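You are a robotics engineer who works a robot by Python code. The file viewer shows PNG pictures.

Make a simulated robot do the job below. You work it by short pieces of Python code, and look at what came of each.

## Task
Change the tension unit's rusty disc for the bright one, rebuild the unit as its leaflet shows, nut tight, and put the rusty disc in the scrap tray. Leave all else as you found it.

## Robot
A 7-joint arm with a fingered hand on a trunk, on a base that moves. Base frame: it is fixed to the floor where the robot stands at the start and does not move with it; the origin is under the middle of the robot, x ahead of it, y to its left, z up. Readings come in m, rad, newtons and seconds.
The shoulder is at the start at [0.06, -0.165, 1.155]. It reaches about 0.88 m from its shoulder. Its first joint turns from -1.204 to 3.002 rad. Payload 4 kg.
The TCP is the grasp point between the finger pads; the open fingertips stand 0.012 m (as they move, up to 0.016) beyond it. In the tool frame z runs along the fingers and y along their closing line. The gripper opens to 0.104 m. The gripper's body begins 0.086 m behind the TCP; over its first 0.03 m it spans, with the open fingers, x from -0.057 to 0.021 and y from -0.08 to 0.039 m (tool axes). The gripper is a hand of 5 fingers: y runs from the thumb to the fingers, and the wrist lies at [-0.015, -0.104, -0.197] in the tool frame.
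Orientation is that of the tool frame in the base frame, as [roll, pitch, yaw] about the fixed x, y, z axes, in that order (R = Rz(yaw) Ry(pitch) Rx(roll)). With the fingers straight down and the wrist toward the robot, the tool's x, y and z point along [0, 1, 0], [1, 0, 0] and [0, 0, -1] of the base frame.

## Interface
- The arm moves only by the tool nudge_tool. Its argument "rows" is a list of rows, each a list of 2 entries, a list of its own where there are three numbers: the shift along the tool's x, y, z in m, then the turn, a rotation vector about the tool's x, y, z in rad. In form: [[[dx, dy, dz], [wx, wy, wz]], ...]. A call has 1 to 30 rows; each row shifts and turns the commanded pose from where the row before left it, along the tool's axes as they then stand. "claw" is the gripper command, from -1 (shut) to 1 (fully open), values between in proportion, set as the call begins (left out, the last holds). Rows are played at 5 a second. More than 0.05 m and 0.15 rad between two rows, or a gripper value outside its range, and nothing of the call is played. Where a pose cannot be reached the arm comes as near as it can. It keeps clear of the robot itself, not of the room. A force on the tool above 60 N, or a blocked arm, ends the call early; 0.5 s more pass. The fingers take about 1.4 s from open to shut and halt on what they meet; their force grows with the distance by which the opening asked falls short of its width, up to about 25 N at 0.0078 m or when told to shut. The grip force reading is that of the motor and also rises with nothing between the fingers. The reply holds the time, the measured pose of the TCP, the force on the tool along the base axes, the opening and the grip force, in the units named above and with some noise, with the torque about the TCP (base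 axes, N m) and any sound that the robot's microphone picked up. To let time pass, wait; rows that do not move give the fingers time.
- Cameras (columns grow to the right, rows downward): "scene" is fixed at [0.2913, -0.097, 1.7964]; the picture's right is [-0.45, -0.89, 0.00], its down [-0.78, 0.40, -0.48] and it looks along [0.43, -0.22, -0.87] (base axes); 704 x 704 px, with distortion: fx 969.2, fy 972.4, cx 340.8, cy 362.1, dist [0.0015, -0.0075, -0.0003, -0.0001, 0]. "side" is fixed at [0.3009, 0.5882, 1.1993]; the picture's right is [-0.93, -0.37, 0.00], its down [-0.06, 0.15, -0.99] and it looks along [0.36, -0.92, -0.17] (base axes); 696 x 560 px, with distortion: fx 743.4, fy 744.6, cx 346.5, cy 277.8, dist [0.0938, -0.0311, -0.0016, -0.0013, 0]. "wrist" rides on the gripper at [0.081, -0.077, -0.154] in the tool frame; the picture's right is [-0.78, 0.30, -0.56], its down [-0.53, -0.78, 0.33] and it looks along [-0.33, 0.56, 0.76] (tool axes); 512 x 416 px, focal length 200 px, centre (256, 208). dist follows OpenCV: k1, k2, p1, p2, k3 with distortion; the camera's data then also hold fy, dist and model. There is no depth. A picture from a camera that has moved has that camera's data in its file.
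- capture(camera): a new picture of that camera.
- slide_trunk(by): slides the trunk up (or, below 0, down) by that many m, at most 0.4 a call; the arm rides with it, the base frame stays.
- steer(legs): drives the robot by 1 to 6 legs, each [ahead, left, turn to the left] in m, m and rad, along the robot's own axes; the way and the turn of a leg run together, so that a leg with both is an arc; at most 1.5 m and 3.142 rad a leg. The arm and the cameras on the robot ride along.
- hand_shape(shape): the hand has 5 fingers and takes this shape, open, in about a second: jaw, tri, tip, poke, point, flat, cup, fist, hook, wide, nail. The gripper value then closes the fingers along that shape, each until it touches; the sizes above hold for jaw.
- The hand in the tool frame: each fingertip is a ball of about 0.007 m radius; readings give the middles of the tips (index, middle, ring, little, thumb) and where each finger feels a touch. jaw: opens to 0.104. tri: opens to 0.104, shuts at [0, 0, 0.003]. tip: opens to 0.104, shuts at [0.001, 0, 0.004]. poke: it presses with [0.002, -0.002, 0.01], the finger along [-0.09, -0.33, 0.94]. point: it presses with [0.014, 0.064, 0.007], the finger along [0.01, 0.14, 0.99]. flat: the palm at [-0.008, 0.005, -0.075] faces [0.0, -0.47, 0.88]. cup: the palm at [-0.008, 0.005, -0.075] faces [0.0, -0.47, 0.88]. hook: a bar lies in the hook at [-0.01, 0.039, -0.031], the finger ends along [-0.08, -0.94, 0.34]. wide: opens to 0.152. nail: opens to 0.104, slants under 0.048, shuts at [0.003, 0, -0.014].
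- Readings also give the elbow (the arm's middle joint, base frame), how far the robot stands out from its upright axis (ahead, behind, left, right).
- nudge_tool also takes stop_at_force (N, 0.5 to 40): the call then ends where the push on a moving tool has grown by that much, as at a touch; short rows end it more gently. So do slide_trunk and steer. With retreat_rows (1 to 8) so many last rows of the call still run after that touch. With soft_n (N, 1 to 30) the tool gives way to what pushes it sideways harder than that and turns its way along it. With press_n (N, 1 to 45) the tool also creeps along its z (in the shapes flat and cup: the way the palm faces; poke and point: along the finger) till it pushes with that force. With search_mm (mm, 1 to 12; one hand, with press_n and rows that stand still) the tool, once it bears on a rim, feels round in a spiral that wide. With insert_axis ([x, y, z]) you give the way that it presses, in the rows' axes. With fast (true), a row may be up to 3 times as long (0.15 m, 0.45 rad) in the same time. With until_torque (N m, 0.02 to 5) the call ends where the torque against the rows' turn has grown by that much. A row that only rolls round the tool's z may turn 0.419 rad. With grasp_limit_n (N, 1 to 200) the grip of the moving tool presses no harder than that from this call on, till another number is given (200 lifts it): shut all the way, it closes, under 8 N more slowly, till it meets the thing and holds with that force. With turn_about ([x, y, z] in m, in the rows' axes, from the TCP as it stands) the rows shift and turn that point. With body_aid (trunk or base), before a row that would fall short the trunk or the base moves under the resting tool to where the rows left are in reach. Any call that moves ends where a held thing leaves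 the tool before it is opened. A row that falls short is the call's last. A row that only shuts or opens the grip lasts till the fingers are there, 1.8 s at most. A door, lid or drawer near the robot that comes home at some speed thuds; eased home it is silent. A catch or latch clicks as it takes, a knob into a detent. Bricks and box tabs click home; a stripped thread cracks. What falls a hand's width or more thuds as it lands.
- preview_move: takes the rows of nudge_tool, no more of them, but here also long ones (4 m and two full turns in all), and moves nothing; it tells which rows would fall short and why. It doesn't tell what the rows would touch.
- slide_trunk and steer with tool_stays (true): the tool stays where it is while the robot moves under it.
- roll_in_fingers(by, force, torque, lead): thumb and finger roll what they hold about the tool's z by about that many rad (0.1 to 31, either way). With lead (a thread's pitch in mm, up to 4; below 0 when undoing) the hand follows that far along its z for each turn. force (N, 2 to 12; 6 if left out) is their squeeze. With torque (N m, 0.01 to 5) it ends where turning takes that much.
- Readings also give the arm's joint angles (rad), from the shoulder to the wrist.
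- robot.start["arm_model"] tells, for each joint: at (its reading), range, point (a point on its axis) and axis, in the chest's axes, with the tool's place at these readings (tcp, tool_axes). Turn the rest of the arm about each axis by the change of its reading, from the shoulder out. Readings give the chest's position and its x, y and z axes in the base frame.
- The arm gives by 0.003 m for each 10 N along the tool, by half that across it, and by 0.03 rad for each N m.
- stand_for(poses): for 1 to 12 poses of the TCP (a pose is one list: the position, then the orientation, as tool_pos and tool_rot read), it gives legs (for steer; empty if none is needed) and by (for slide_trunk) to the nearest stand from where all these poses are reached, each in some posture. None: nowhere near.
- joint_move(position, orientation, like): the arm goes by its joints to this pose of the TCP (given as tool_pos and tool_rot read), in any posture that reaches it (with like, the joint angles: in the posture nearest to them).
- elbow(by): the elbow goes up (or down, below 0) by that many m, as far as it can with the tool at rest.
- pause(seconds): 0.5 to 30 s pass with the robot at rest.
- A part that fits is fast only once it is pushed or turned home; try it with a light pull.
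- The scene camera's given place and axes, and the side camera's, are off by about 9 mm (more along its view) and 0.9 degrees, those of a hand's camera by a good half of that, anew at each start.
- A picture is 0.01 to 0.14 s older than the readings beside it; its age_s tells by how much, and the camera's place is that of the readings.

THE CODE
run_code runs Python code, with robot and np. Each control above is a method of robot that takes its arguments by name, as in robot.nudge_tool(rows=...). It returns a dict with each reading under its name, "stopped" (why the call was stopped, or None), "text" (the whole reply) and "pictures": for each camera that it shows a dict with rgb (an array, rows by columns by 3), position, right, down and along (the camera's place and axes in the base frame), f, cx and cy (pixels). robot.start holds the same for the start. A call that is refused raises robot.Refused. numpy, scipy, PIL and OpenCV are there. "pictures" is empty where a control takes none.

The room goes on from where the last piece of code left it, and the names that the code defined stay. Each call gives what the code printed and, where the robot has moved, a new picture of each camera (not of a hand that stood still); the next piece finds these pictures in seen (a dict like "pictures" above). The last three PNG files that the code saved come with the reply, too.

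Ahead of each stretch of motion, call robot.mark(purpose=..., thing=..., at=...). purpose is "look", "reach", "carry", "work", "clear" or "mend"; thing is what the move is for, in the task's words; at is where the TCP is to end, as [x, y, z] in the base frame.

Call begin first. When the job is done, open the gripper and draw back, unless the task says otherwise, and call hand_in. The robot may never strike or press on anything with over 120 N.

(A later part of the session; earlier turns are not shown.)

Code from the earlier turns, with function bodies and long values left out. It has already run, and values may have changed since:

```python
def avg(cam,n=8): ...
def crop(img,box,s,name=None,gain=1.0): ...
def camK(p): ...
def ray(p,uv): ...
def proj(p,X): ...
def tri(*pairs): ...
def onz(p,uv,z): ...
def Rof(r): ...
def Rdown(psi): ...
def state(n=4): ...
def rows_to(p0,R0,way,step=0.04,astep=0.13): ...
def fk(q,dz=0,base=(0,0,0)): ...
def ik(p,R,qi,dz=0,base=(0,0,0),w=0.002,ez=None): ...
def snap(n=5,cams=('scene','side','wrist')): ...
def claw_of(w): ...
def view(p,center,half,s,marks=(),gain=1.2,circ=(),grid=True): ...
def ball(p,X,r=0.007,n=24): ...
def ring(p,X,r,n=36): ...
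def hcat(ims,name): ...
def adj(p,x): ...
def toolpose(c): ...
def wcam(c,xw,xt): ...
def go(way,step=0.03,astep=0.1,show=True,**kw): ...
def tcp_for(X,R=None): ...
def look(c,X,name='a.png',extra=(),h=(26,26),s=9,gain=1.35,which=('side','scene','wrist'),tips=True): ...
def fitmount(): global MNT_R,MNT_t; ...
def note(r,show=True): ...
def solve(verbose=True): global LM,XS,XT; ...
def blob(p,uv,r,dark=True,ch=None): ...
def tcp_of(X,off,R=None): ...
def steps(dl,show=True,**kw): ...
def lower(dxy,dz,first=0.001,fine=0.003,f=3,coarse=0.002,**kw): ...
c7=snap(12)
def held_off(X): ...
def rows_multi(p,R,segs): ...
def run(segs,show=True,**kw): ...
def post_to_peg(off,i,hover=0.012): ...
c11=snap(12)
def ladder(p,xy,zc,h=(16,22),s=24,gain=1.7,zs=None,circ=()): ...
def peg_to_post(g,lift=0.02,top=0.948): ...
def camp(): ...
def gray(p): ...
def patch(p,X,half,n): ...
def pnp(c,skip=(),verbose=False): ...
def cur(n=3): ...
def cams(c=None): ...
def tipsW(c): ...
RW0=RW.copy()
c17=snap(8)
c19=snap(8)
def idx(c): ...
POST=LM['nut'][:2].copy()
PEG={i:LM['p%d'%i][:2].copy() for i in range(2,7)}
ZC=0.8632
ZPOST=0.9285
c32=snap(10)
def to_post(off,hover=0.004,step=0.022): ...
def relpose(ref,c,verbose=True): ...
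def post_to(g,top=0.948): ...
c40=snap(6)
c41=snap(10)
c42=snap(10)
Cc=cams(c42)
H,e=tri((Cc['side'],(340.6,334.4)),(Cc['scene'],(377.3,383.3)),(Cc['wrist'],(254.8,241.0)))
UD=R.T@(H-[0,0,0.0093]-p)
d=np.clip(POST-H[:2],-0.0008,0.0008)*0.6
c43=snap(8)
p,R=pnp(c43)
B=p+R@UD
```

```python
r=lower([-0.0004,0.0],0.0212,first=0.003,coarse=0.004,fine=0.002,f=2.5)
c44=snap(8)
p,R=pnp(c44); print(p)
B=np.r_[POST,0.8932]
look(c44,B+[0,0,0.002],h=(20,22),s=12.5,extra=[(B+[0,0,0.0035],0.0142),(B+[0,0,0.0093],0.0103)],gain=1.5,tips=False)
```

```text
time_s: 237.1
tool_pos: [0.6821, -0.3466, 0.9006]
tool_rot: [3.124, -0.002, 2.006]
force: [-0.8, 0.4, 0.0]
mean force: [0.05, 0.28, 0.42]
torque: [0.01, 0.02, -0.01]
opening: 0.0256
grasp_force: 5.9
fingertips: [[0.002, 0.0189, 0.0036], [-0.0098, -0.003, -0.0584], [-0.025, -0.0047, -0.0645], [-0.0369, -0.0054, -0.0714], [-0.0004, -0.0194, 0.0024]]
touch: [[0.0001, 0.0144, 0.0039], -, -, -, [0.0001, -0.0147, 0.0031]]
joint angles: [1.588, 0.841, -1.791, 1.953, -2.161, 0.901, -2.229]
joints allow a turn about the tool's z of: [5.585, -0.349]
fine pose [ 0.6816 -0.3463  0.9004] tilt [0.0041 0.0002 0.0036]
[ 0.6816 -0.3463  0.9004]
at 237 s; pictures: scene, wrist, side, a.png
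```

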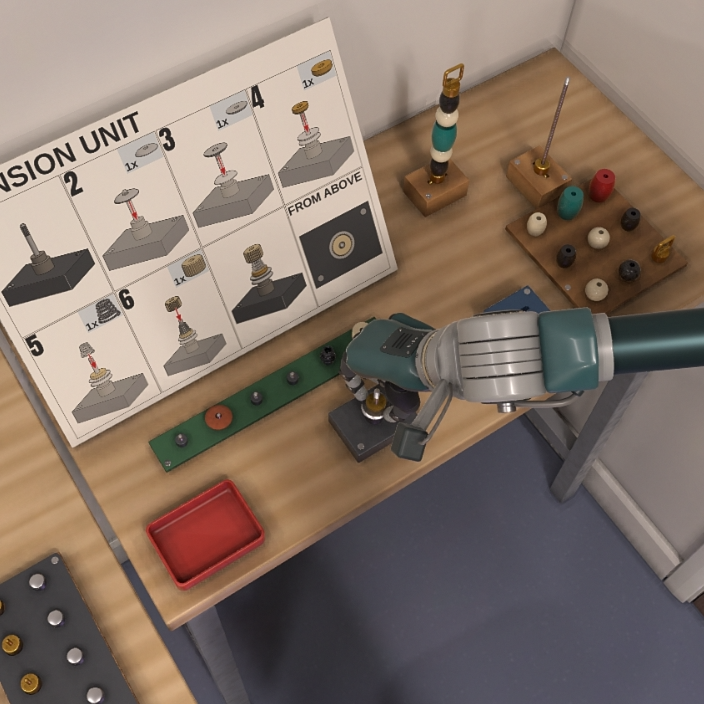

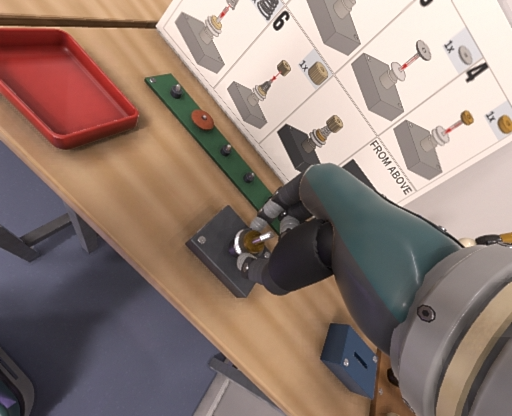

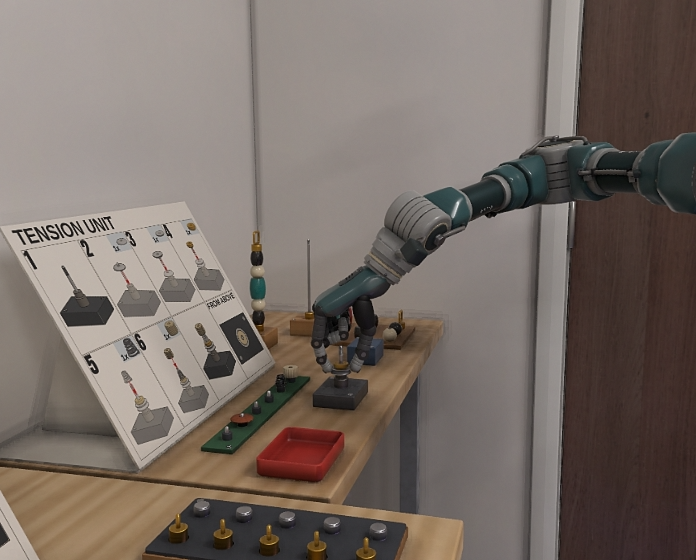

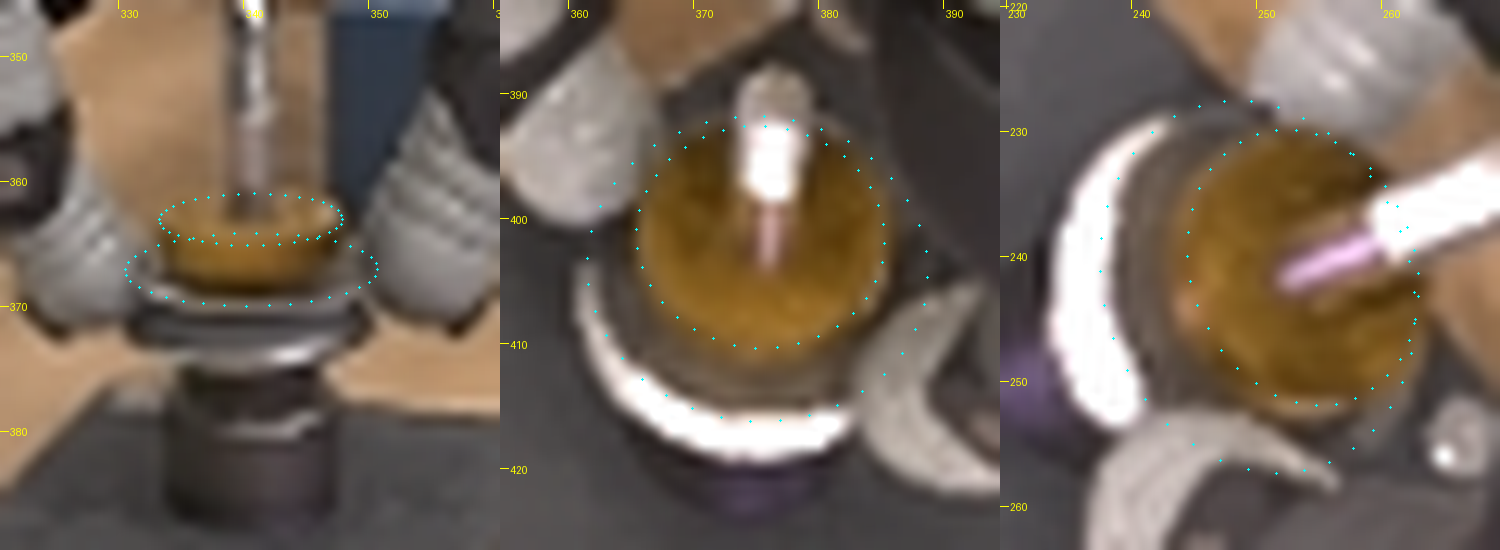

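```python
robot.mark(purpose='clear',thing='the upper disc with the washer',at=(cur()[0]+[0,0,0.04]).tolist())
r=steps([[0,0,0]],claw=claw_of(0.036),show=False); print(r['opening'],r['force'])
RW=RW0.copy()
pnp(c11); g=0.5*(c11['pfit']+c11['p']); print(c11['pfit'],c11['p'])
robot.mark(purpose='reach',thing="the spring",at=g.tolist())
segs=post_to(g+[0,0,0.0003]); segs[3]=(np.r_[g[:2],g[2]+0.02],0.018)
r=run(segs)
c45=snap(10)
d,wv=relpose(c11,c45)
B=np.r_[PEG[5],ZC]
look(c45,B+[0,0,0.008],h=(24,22),s=10.5,extra=[(B,0.0083),(B+[0,0,0.016],0.0052)],gain=1.7)
print('peg in tool',c45['Rfit'].T@(B-c45['pfit']))
look(c45,np.r_[POST,0.90],'b.png',h=(20,22),s=12.5,gain=1.5,tips=False,which=('side','scene'))
```

```text
0.0364 [-0.1, -0.7, -0.6]
[ 0.7742 -0.3352  0.8748] [ 0.7734 -0.335   0.875 ]
time_s: 242.2
tool_pos: [0.7739, -0.3365, 0.8757]
tool_rot: [-3.14, 0.0, 2.007]
force: [-0.5, 0.2, -0.1]
torque: [-0.06, -0.02, 0.04]
opening: 0.0367
grasp_force: 0.1
fingertips: [[0.0001, 0.0253, 0.0037], [-0.0095, -0.0041, -0.048], [-0.0258, -0.0065, -0.0559], [-0.0358, -0.0095, -0.0624], [-0.0004, -0.025, 0.0028]]
joint angles: [1.527, 0.642, -1.761, 1.539, -1.991, 0.803, -2.478]
joints allow a turn about the tool's z of: [2.443, -0.175]
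fine pose [ 0.7744 -0.3351  0.8755] tilt [ 0.0032 -0.001   0.0006]
n 136 med 0.03454850751863603 offset from ref (tool mm) [ 0.07  0.32 -0.58] rot [ 0.001  -0.0051  0.0035]
peg in tool [ 0.0019 -0.0023  0.0123]
at 242 s; pictures: scene, wrist, side, a.png, b.png
```

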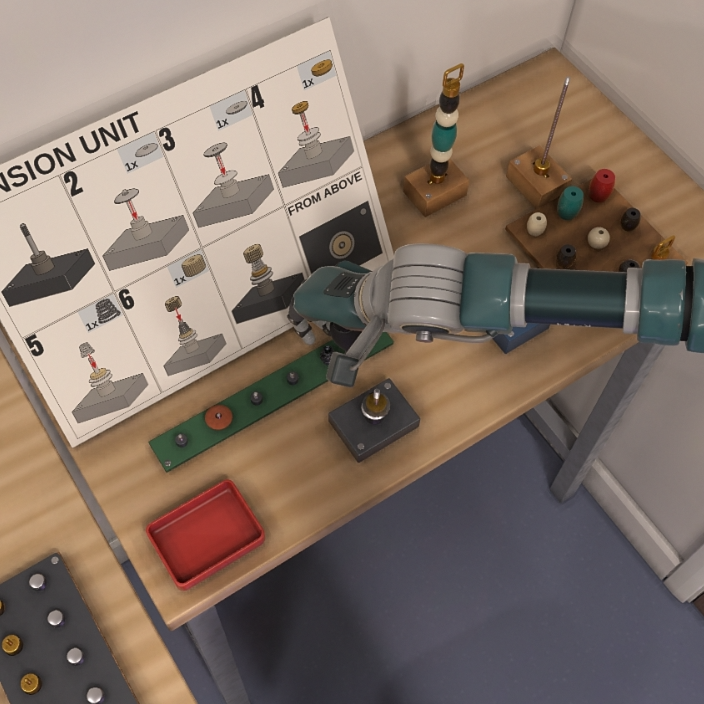

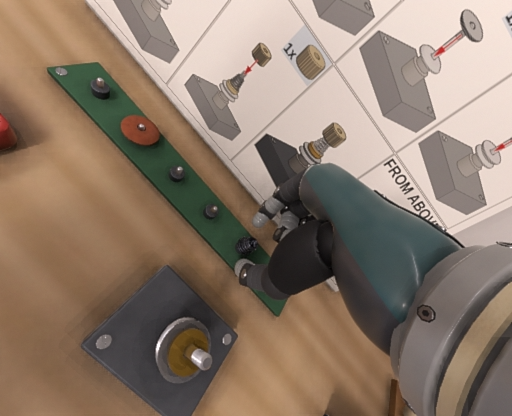

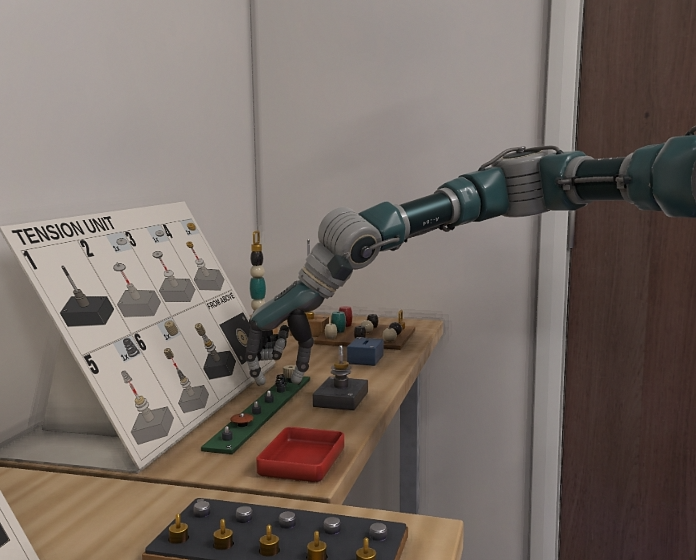

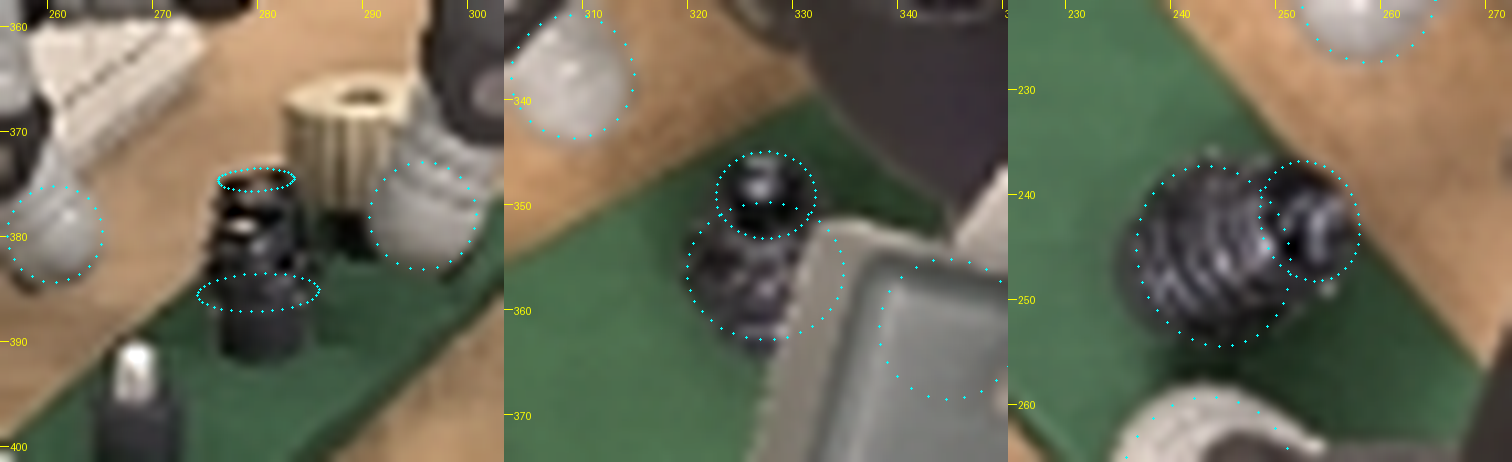

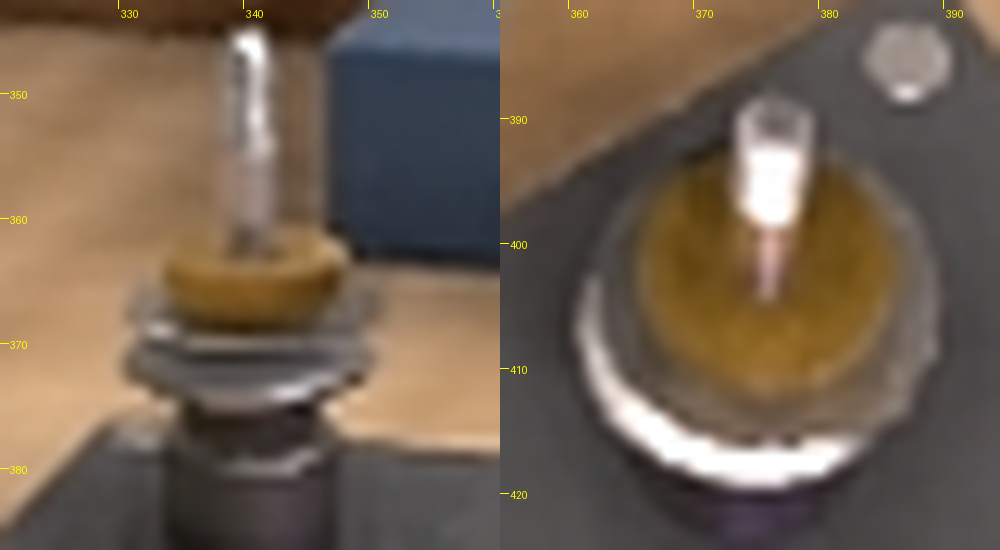

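```python
r=note(robot.nudge_tool(rows=[[[0.0009,-0.0018,0.0004],[0,0,0]]],claw=claw_of(0.021)),False)
p,R=cur(); o=R.T@(B-p); print('peg in tool',o)
r=steps([[0,0,0]],claw=-1,grasp_limit_n=6)
c46=snap(10)
look(c46,B+[0,0,0.008],h=(24,22),s=10.5,extra=[(B,0.0083),(B+[0,0,0.016],0.0052)],gain=1.7,tips=False)
SPR=c46['Rfit'].T@(B-c46['pfit']); print('peg in tool',SPR)
```

```text
peg in tool [ 0.0014 -0.0002  0.0119]
time_s: 243.9
tool_pos: [0.7715, -0.3348, 0.8764]
tool_rot: [-3.14, 0.001, 2.007]
force: [0.0, 0.4, 0.1]
mean force: [-0.11, -0.39, 0.12]
torque: [0.04, 0.02, 0.03]
opening: 0.0118
grasp_force: 5.8
fingertips: [[0.0003, 0.0119, 0.0033], [-0.0078, -0.0041, -0.0496], [-0.0249, -0.0062, -0.0566], [-0.036, -0.0083, -0.0635], [0.0, -0.0141, 0.0036]]
touch: [[0.0, 0.0072, 0.005], -, -, -, [0.0006, -0.0079, 0.0041]]
joint angles: [1.527, 0.648, -1.761, 1.552, -2.0, 0.805, -2.468]
joints allow a turn about the tool's z of: [2.443, -0.175]
fine pose [ 0.7722 -0.3348  0.8754] tilt [ 0.0031 -0.0018  0.0002]
peg in tool [ 0.0007 -0.0005  0.0122]
at 244 s; pictures: scene, wrist, side, a.png
```

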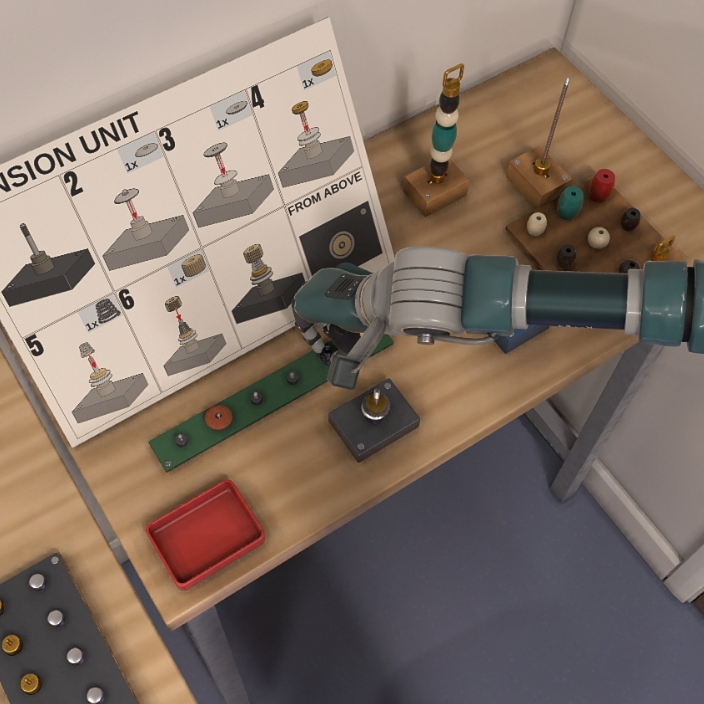

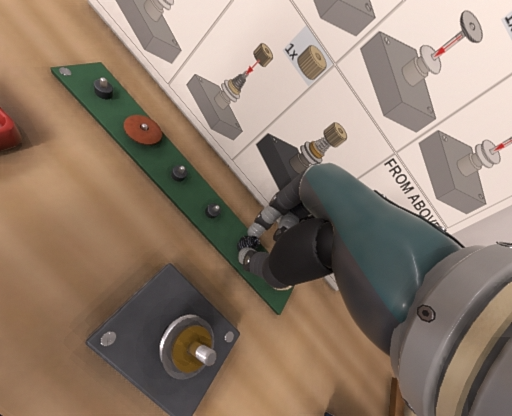

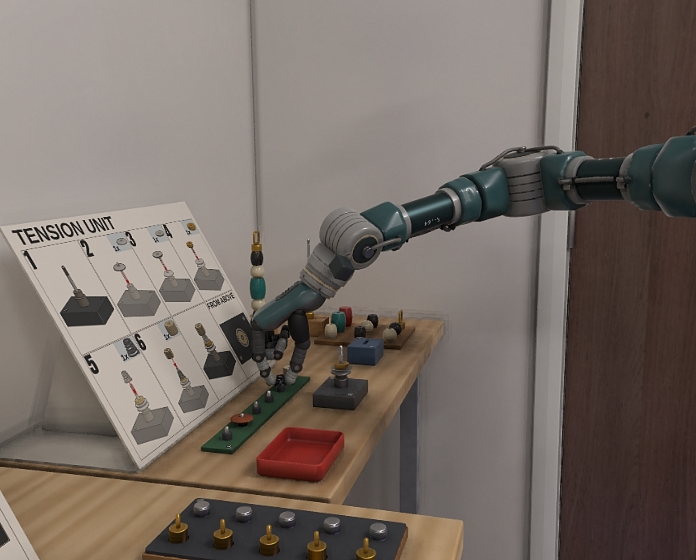

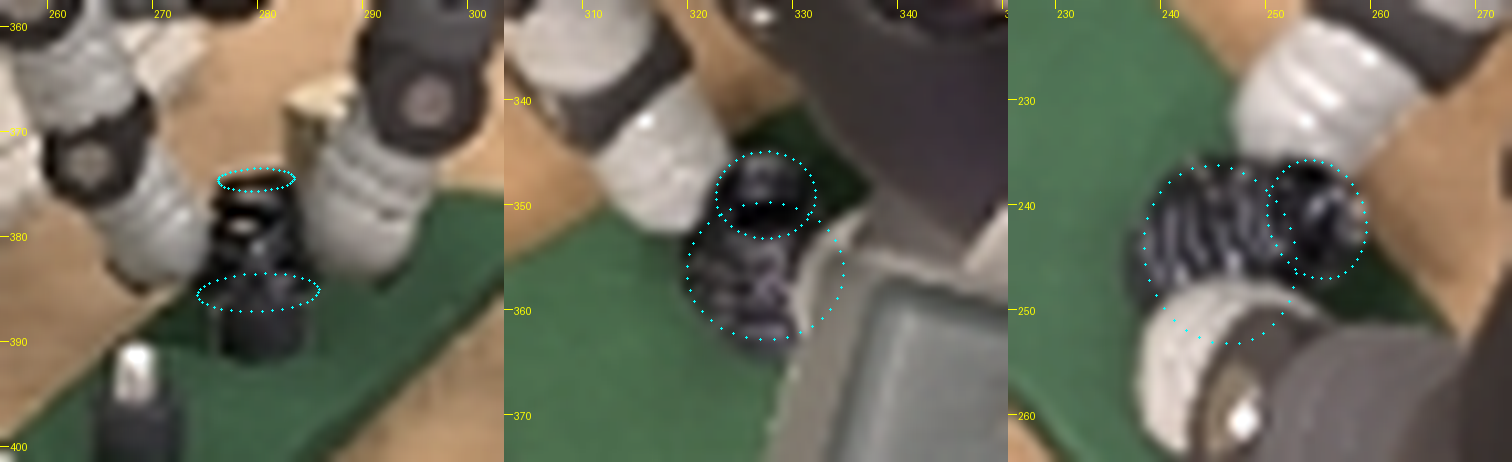

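```python
robot.mark(purpose='carry',thing="the spring, onto the post",at=tcp_of([*POST,0.9025],SPR).tolist())
r=run(to_post(SPR,hover=0.003,step=0.022))
c47=snap(12)
FEAT=['rs','rFL','p3','p4','bs','bs2','bA','bB','bC','un','uf','us','rNLb']
p,R=pnp(c47,verbose=True); B=p+R@SPR; print('bottom',B,'post',POST)
look(c47,B+[0,0,0.005],h=(18,20),s=14,extra=[(B,0.0083),(B+[0,0,0.016],0.0052),(np.r_[POST,ZPOST],0.002)],gain=1.7,tips=False)
```

```text
time_s: 246.5
tool_pos: [0.6811, -0.3468, 0.9447]
tool_rot: [3.13, 0.001, 2.006]
force: [0.3, 0.3, -1.1]
torque: [0.04, 0.0, 0.0]
opening: 0.0105
grasp_force: 6.2
fingertips: [[0.0003, 0.0119, 0.0033], [-0.0081, -0.0021, -0.0592], [-0.0251, -0.0037, -0.0664], [-0.0371, -0.0056, -0.0698], [0.0, -0.0131, 0.0033]]
touch: [[0.0007, 0.0068, 0.0049], -, -, -, [0.0013, -0.0081, 0.0045]]
joint angles: [1.641, 0.853, -1.717, 1.967, -2.046, 0.984, -2.297]
joints allow a turn about the tool's z of: [5.76, -0.349]
fine pose [ 0.6816 -0.347   0.9438] tilt [-0.0102 -0.0009  0.0023]
2 [('rs', 0.94), ('rFL', 1.0), ('p3', 0.95), ('p4', 0.95), ('bs', 0.93), ('bA', 0.99), ('bB', 0.93), ('bC', 0.99), ('un', 0.97), ('uf', 0.89), ('rNLb', 0.98)] rms 0.0916326571018156
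bottom [ 0.681  -0.3464  0.9316] post [ 0.6815 -0.3452]
at 247 s; pictures: scene, wrist, side, a.png
```

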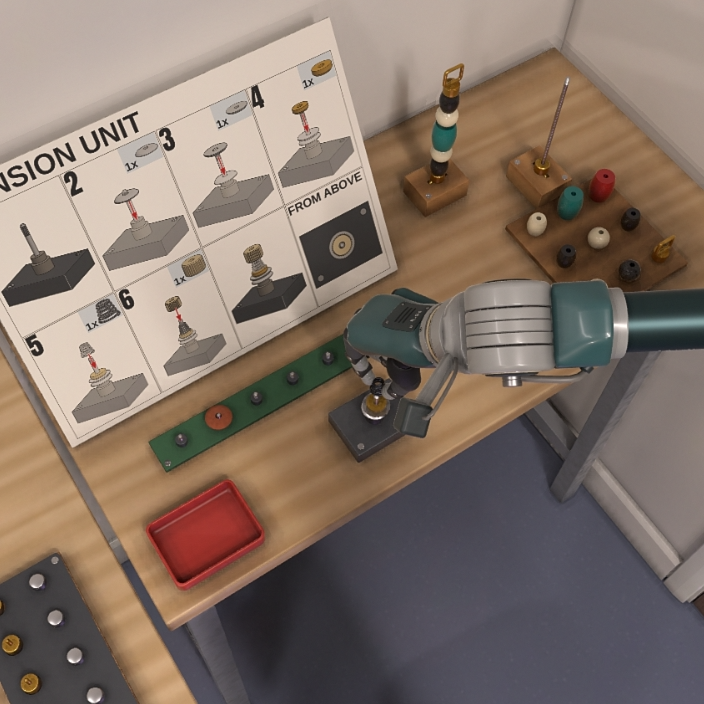

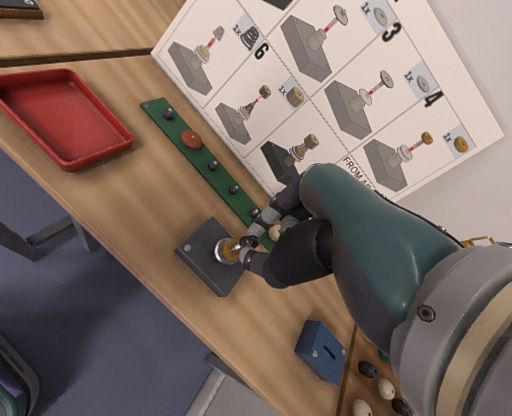

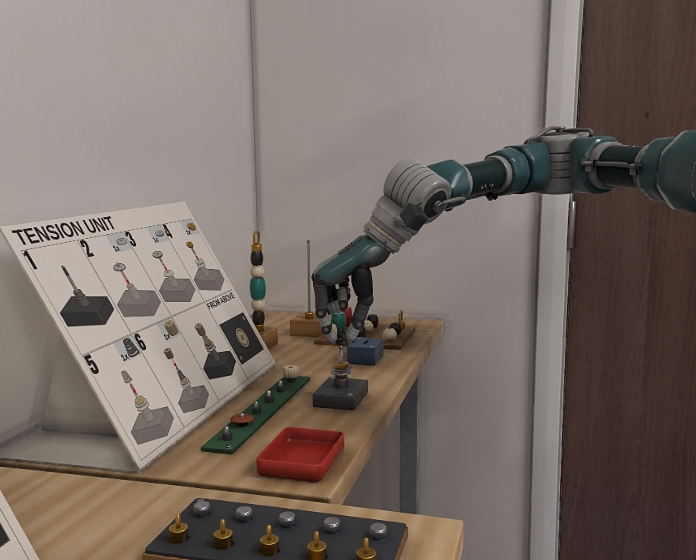

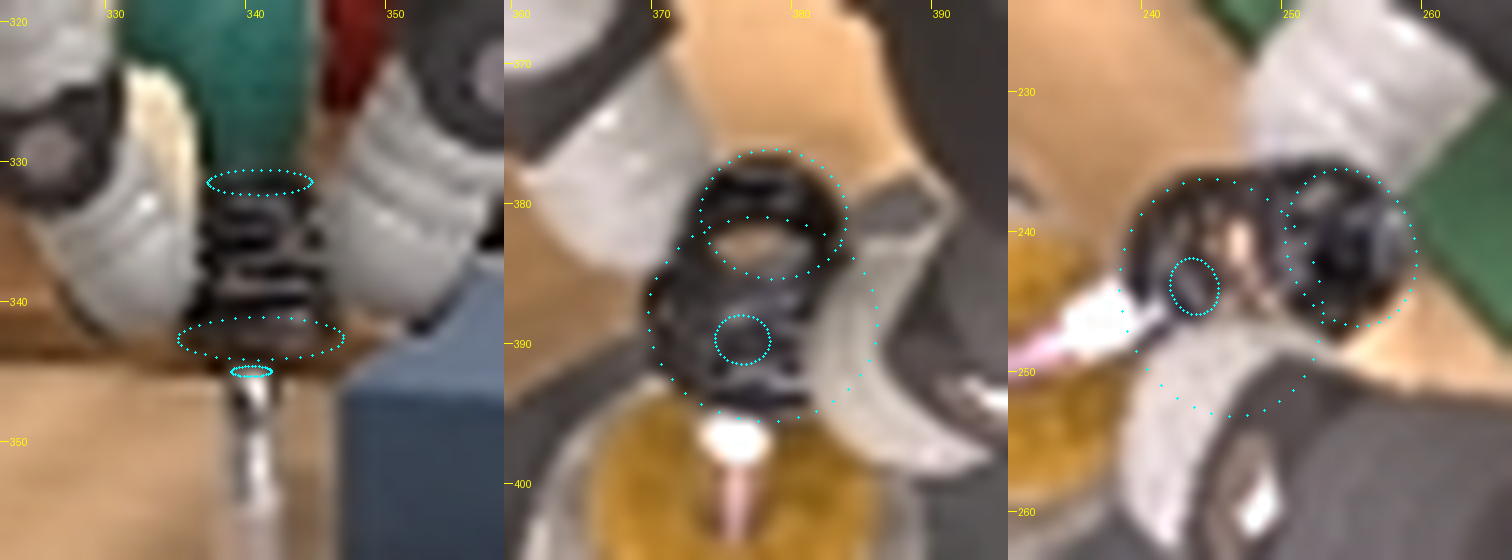

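```python
r=lower([0.0,0.001],0.0292,first=0.0005,coarse=0.0026,fine=0.002,f=2.5)
c48=snap(10)
p,R=pnp(c48); B=p+R@SPR; print('bottom',B,'post',POST)
B=np.r_[POST,0.9025]
look(c48,B+[0,0,0.005],h=(18,24),s=14,extra=[(B,0.0083),(B+[0,0,0.016],0.0052),(np.r_[POST,ZPOST],0.002)],gain=1.7,tips=False)
```

```text
time_s: 250.2
tool_pos: [0.6819, -0.3465, 0.9141]
tool_rot: [3.13, 0.0, 2.008]
force: [0.3, -0.2, 2.1]
mean force: [0.49, -1.25, 1.27]
torque: [0.0, -0.01, 0.01]
opening: 0.0104
grasp_force: 5.7
fingertips: [[0.0003, 0.0119, 0.0033], [-0.0081, -0.0021, -0.0592], [-0.0251, -0.0037, -0.0664], [-0.0371, -0.0056, -0.0698], [0.0004, -0.0134, 0.0026]]
touch: [[0.0006, 0.0067, 0.005], -, -, -, [0.0007, -0.0077, 0.0036]]
joint angles: [1.583, 0.845, -1.735, 1.955, -2.119, 0.946, -2.267]
joints allow a turn about the tool's z of: [5.76, -0.349]
fine pose [ 0.6823 -0.3457  0.9148] tilt [-0.0112  0.0002  0.0016]
bottom [ 0.6817 -0.3451  0.9026] post [ 0.6815 -0.3452]
at 250 s; pictures: scene, wrist, side, a.png
```

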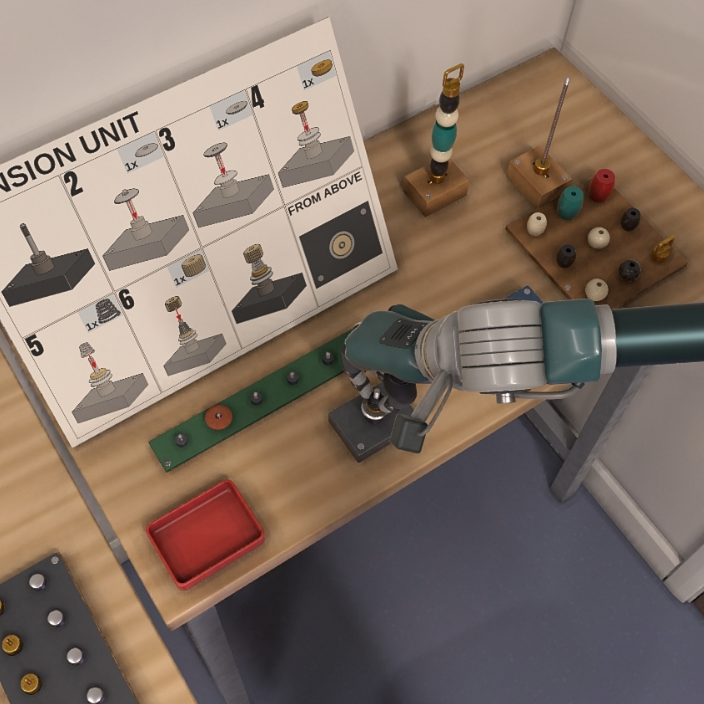

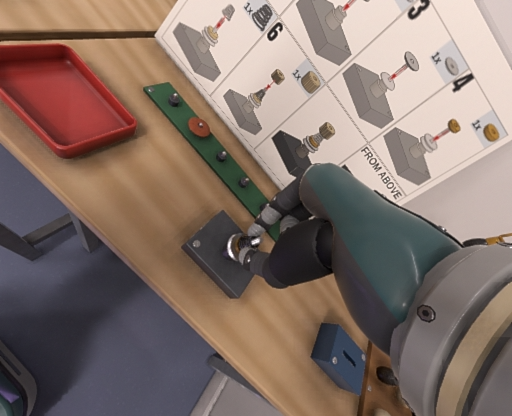

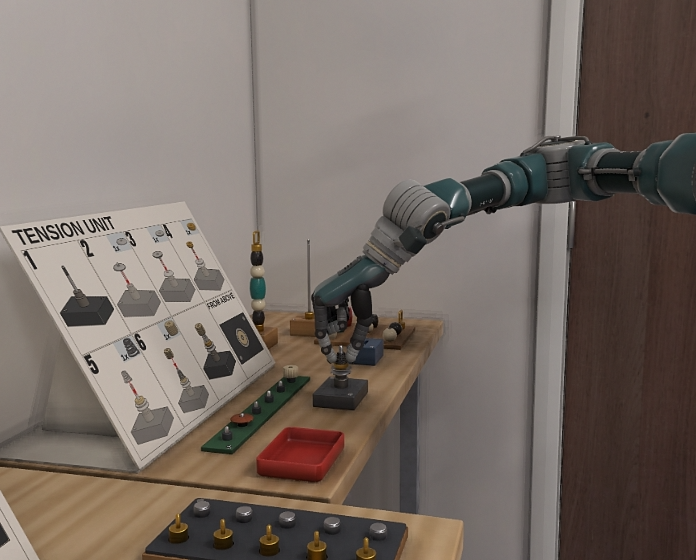

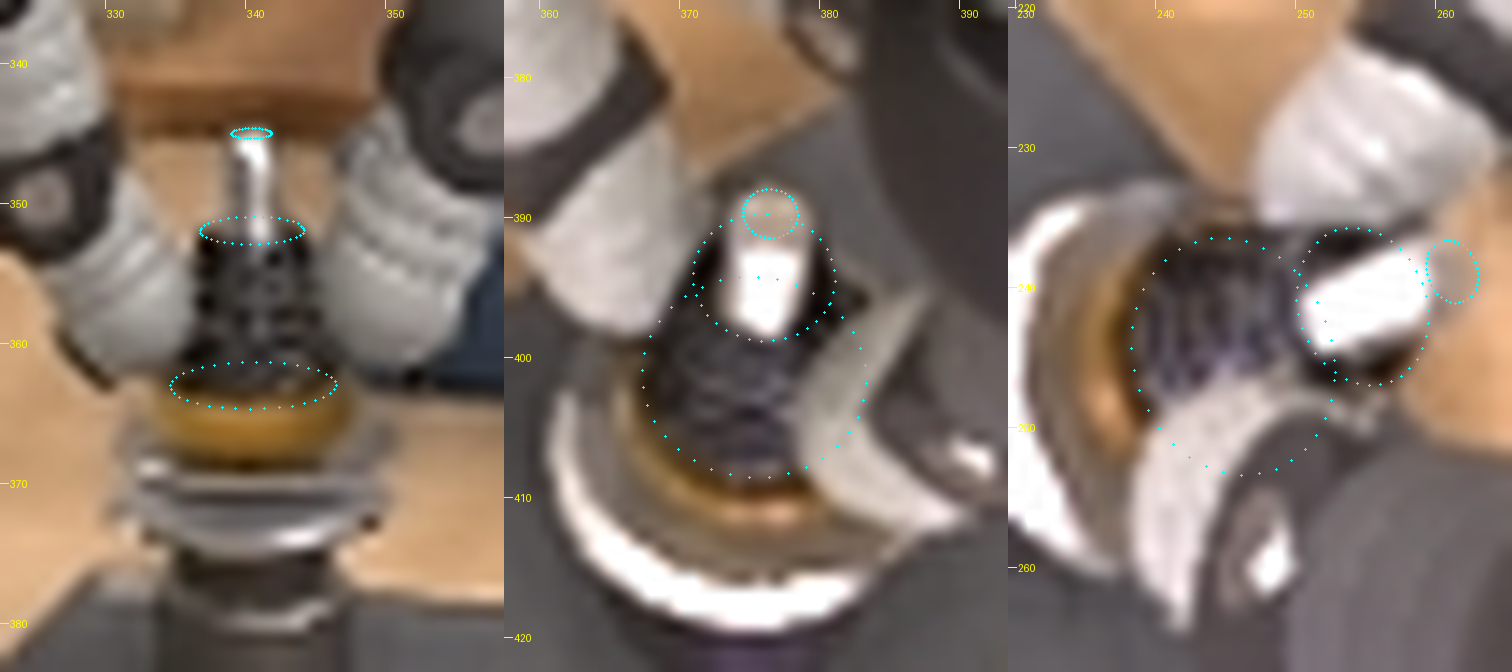

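```python
sa=cams(c32)['scene']; sb=cams(c48)['side']
a=blob(sa,proj(sa,[*PEG[6],0.8775]),5); b=blob(sb,proj(sb,[*PEG[6],0.8775]),2)
NT,e=tri((sa,a),(sb,b)); print(a,b,NT,e,PEG[6])
robot.mark(purpose='clear',thing='the spring',at=(cur()[0]+[0,0,0.03]).tolist())
r=steps([[0,0,0]],claw=claw_of(0.036),show=False); print(r['opening'],r['force'])
GOFF=np.array([0.0004,-0.0002,0.0035])
g=tcp_for([*NT[:2],0.8712]); print(g)
robot.mark(purpose='reach',thing="the nut",at=g.tolist())
segs=post_to(g); segs[3]=(np.r_[g[:2],g[2]+0.02],0.018)
r=run(segs)
c49=snap(10)
p,R=pnp(c49,verbose=True); print('nut top in tool',R.T@(NT-p)); relpose(c7,c49)
look(c49,NT-[0,0,0.005],h=(26,22),s=9.5,extra=[(NT,0.0108),(NT-[0,0,0.0143],0.0108)],gain=1.4)
```

```text
[362.1685 329.798 ] [290.3471 366.8198] [ 0.7773 -0.3803  0.8774] [9.438407028309106e-05, 9.438407028291716e-05] [ 0.7767 -0.3802]
0.0351 [-0.7, -1.4, 0.5]
[ 0.7777 -0.3806  0.8747]
time_s: 254.9
tool_pos: [0.778, -0.3797, 0.8755]
tool_rot: [-3.139, -0.004, 2.014]
force: [0.0, 0.1, -0.2]
torque: [-0.01, -0.01, -0.01]
opening: 0.0358
grasp_force: 0.0
fingertips: [[0.0002, 0.0245, 0.0039], [-0.0072, -0.0041, -0.0478], [-0.0243, -0.007, -0.056], [-0.0369, -0.0081, -0.0614], [0.0004, -0.0268, 0.0037]]
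joint angles: [1.496, 0.733, -1.717, 1.527, -1.925, 0.782, -2.628]
joints allow a turn about the tool's z of: [2.618, -0.175]
fine pose [ 0.7785 -0.3799  0.8742] tilt [ 0.0015  0.004  -0.0086]
6 [('rFL', 0.98), ('p3', 0.96), ('p4', 0.98), ('bs2', 0.95), ('bA', 0.99)] rms 0.09305162986386792
nut top in tool [ 0.0002 -0.0012 -0.0032]
n 157 med 0.03945361995194219 offset from ref (tool mm) [0.85 1.2  0.01] rot [ 0.0045  0.0071 -0.0055]
at 255 s; pictures: scene, wrist, side, a.png
```

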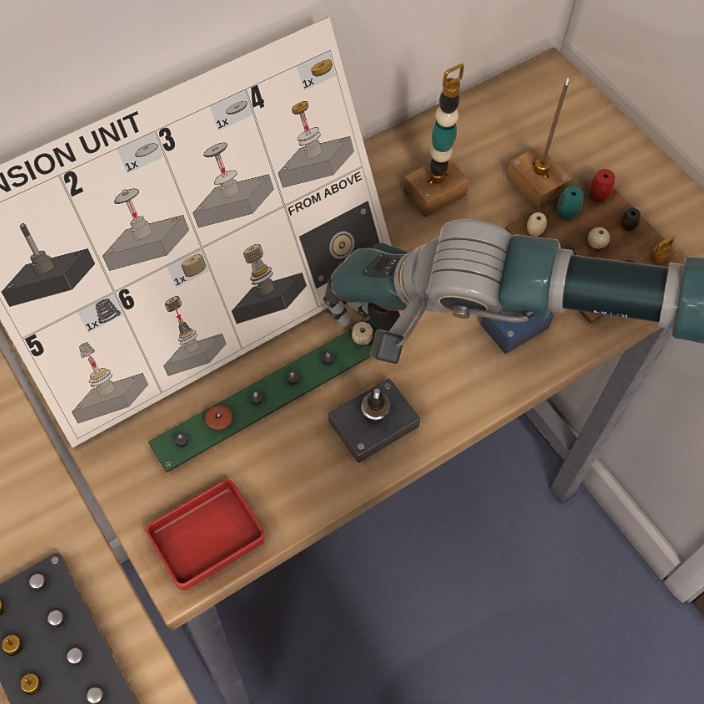

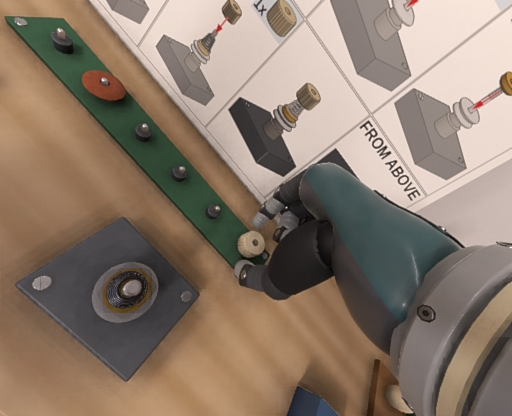

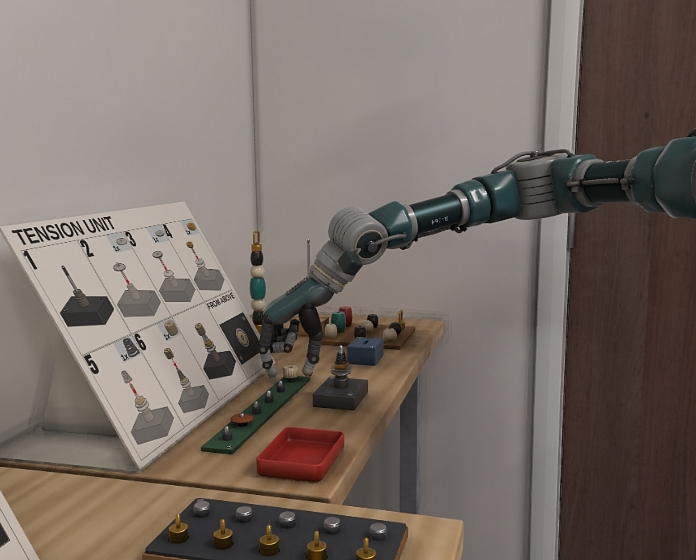

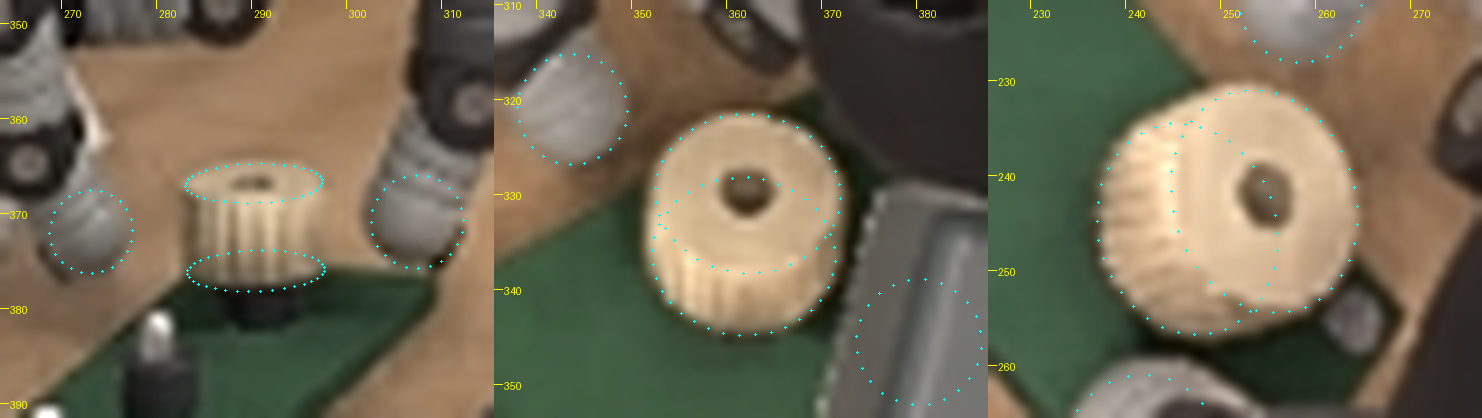

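```python
r=note(robot.nudge_tool(rows=[[[0.0,-0.0008,0.0],[0,0,0]]]+[[[0,0,0],[0,0,0]]]*3,claw=-1,grasp_limit_n=7.5))
c50=snap(8)
p,R=pnp(c50); NUTB=R.T@(NT-[0,0,0.0143]-p); print(NUTB)
look(c50,NT-[0,0,0.005],'b.png',h=(22,22),s=11,extra=[(NT,0.0108),(NT-[0,0,0.0143],0.0108)],gain=1.4,tips=False)
assert r['grasp_force']>5 and 0.016<r['opening']<0.024
robot.mark(purpose='carry',thing="the nut, onto the post",at=tcp_of([*POST,0.9235],NUTB).tolist())
r=run(to_post(NUTB,hover=0.003,step=0.022))
c51=snap(12)
p,R=pnp(c51,verbose=True); B=p+R@NUTB; print('bottom',B,'post',POST)
look(c51,B+[0,0,0.005],h=(18,22),s=14,extra=[(B,0.0108),(B+[0,0,0.0143],0.0108),(B+[0,0,0.0143],0.0032),(np.r_[POST,ZPOST],0.002)],gain=1.4,tips=False)
```

```text
time_s: 256.9
tool_pos: [0.7771, -0.38, 0.8747]
tool_rot: [-3.139, -0.004, 2.014]
force: [0.5, -0.1, 1.3]
mean force: [0.65, 0.13, 0.27]
torque: [0.01, -0.01, 0.02]
opening: 0.0162
grasp_force: 7.5
fingertips: [[0.0012, 0.0133, 0.0041], [-0.0079, -0.0041, -0.0569], [-0.0251, -0.0057, -0.0647], [-0.0358, -0.0071, -0.0685], [0.0003, -0.0184, 0.0031]]
touch: [[0.0015, 0.009, 0.0042], -, -, -, [0.0003, -0.0132, 0.0029]]
joint angles: [1.496, 0.735, -1.717, 1.532, -1.929, 0.782, -2.623]
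joints allow a turn about the tool's z of: [2.618, -0.175]
fine pose [ 0.7775 -0.38    0.8735] tilt [ 0.0012  0.0033 -0.008 ]
[-0.0003 -0.0003  0.0104]
time_s: 259.7
tool_pos: [0.6807, -0.3446, 0.9418]
tool_rot: [-3.139, 0.007, 2.006]
force: [-0.1, -0.4, 0.5]
torque: [-0.04, 0.04, -0.01]
opening: 0.0162
grasp_force: 7.4
fingertips: [[0.0012, 0.0133, 0.0041], [-0.008, -0.0041, -0.058], [-0.0251, -0.0049, -0.0652], [-0.037, -0.0046, -0.0696], [0.0003, -0.0184, 0.0031]]
touch: [[0.0009, 0.0091, 0.0041], -, -, -, [0.0007, -0.0137, 0.0025]]
joint angles: [1.609, 0.843, -1.677, 1.958, -2.047, 1.019, -2.309]
joints allow a turn about the tool's z of: [5.76, -0.349]
fine pose [ 0.681  -0.3451  0.9419] tilt [ 0.0021 -0.0077  0.0025]
2 [('rs', 0.94), ('rFL', 1.0), ('p3', 0.97), ('p4', 0.94), ('bs', 0.95), ('bA', 0.99), ('bB', 0.96), ('bC', 0.99), ('un', 0.95), ('uf', 0.92), ('us', 0.95), ('rNLb', 0.98)] rms 0.4883997969353099
bottom [ 0.6808 -0.3455  0.9315] post [ 0.6815 -0.3452]
at 260 s; pictures: scene, wrist, side, b.png, a.png
```

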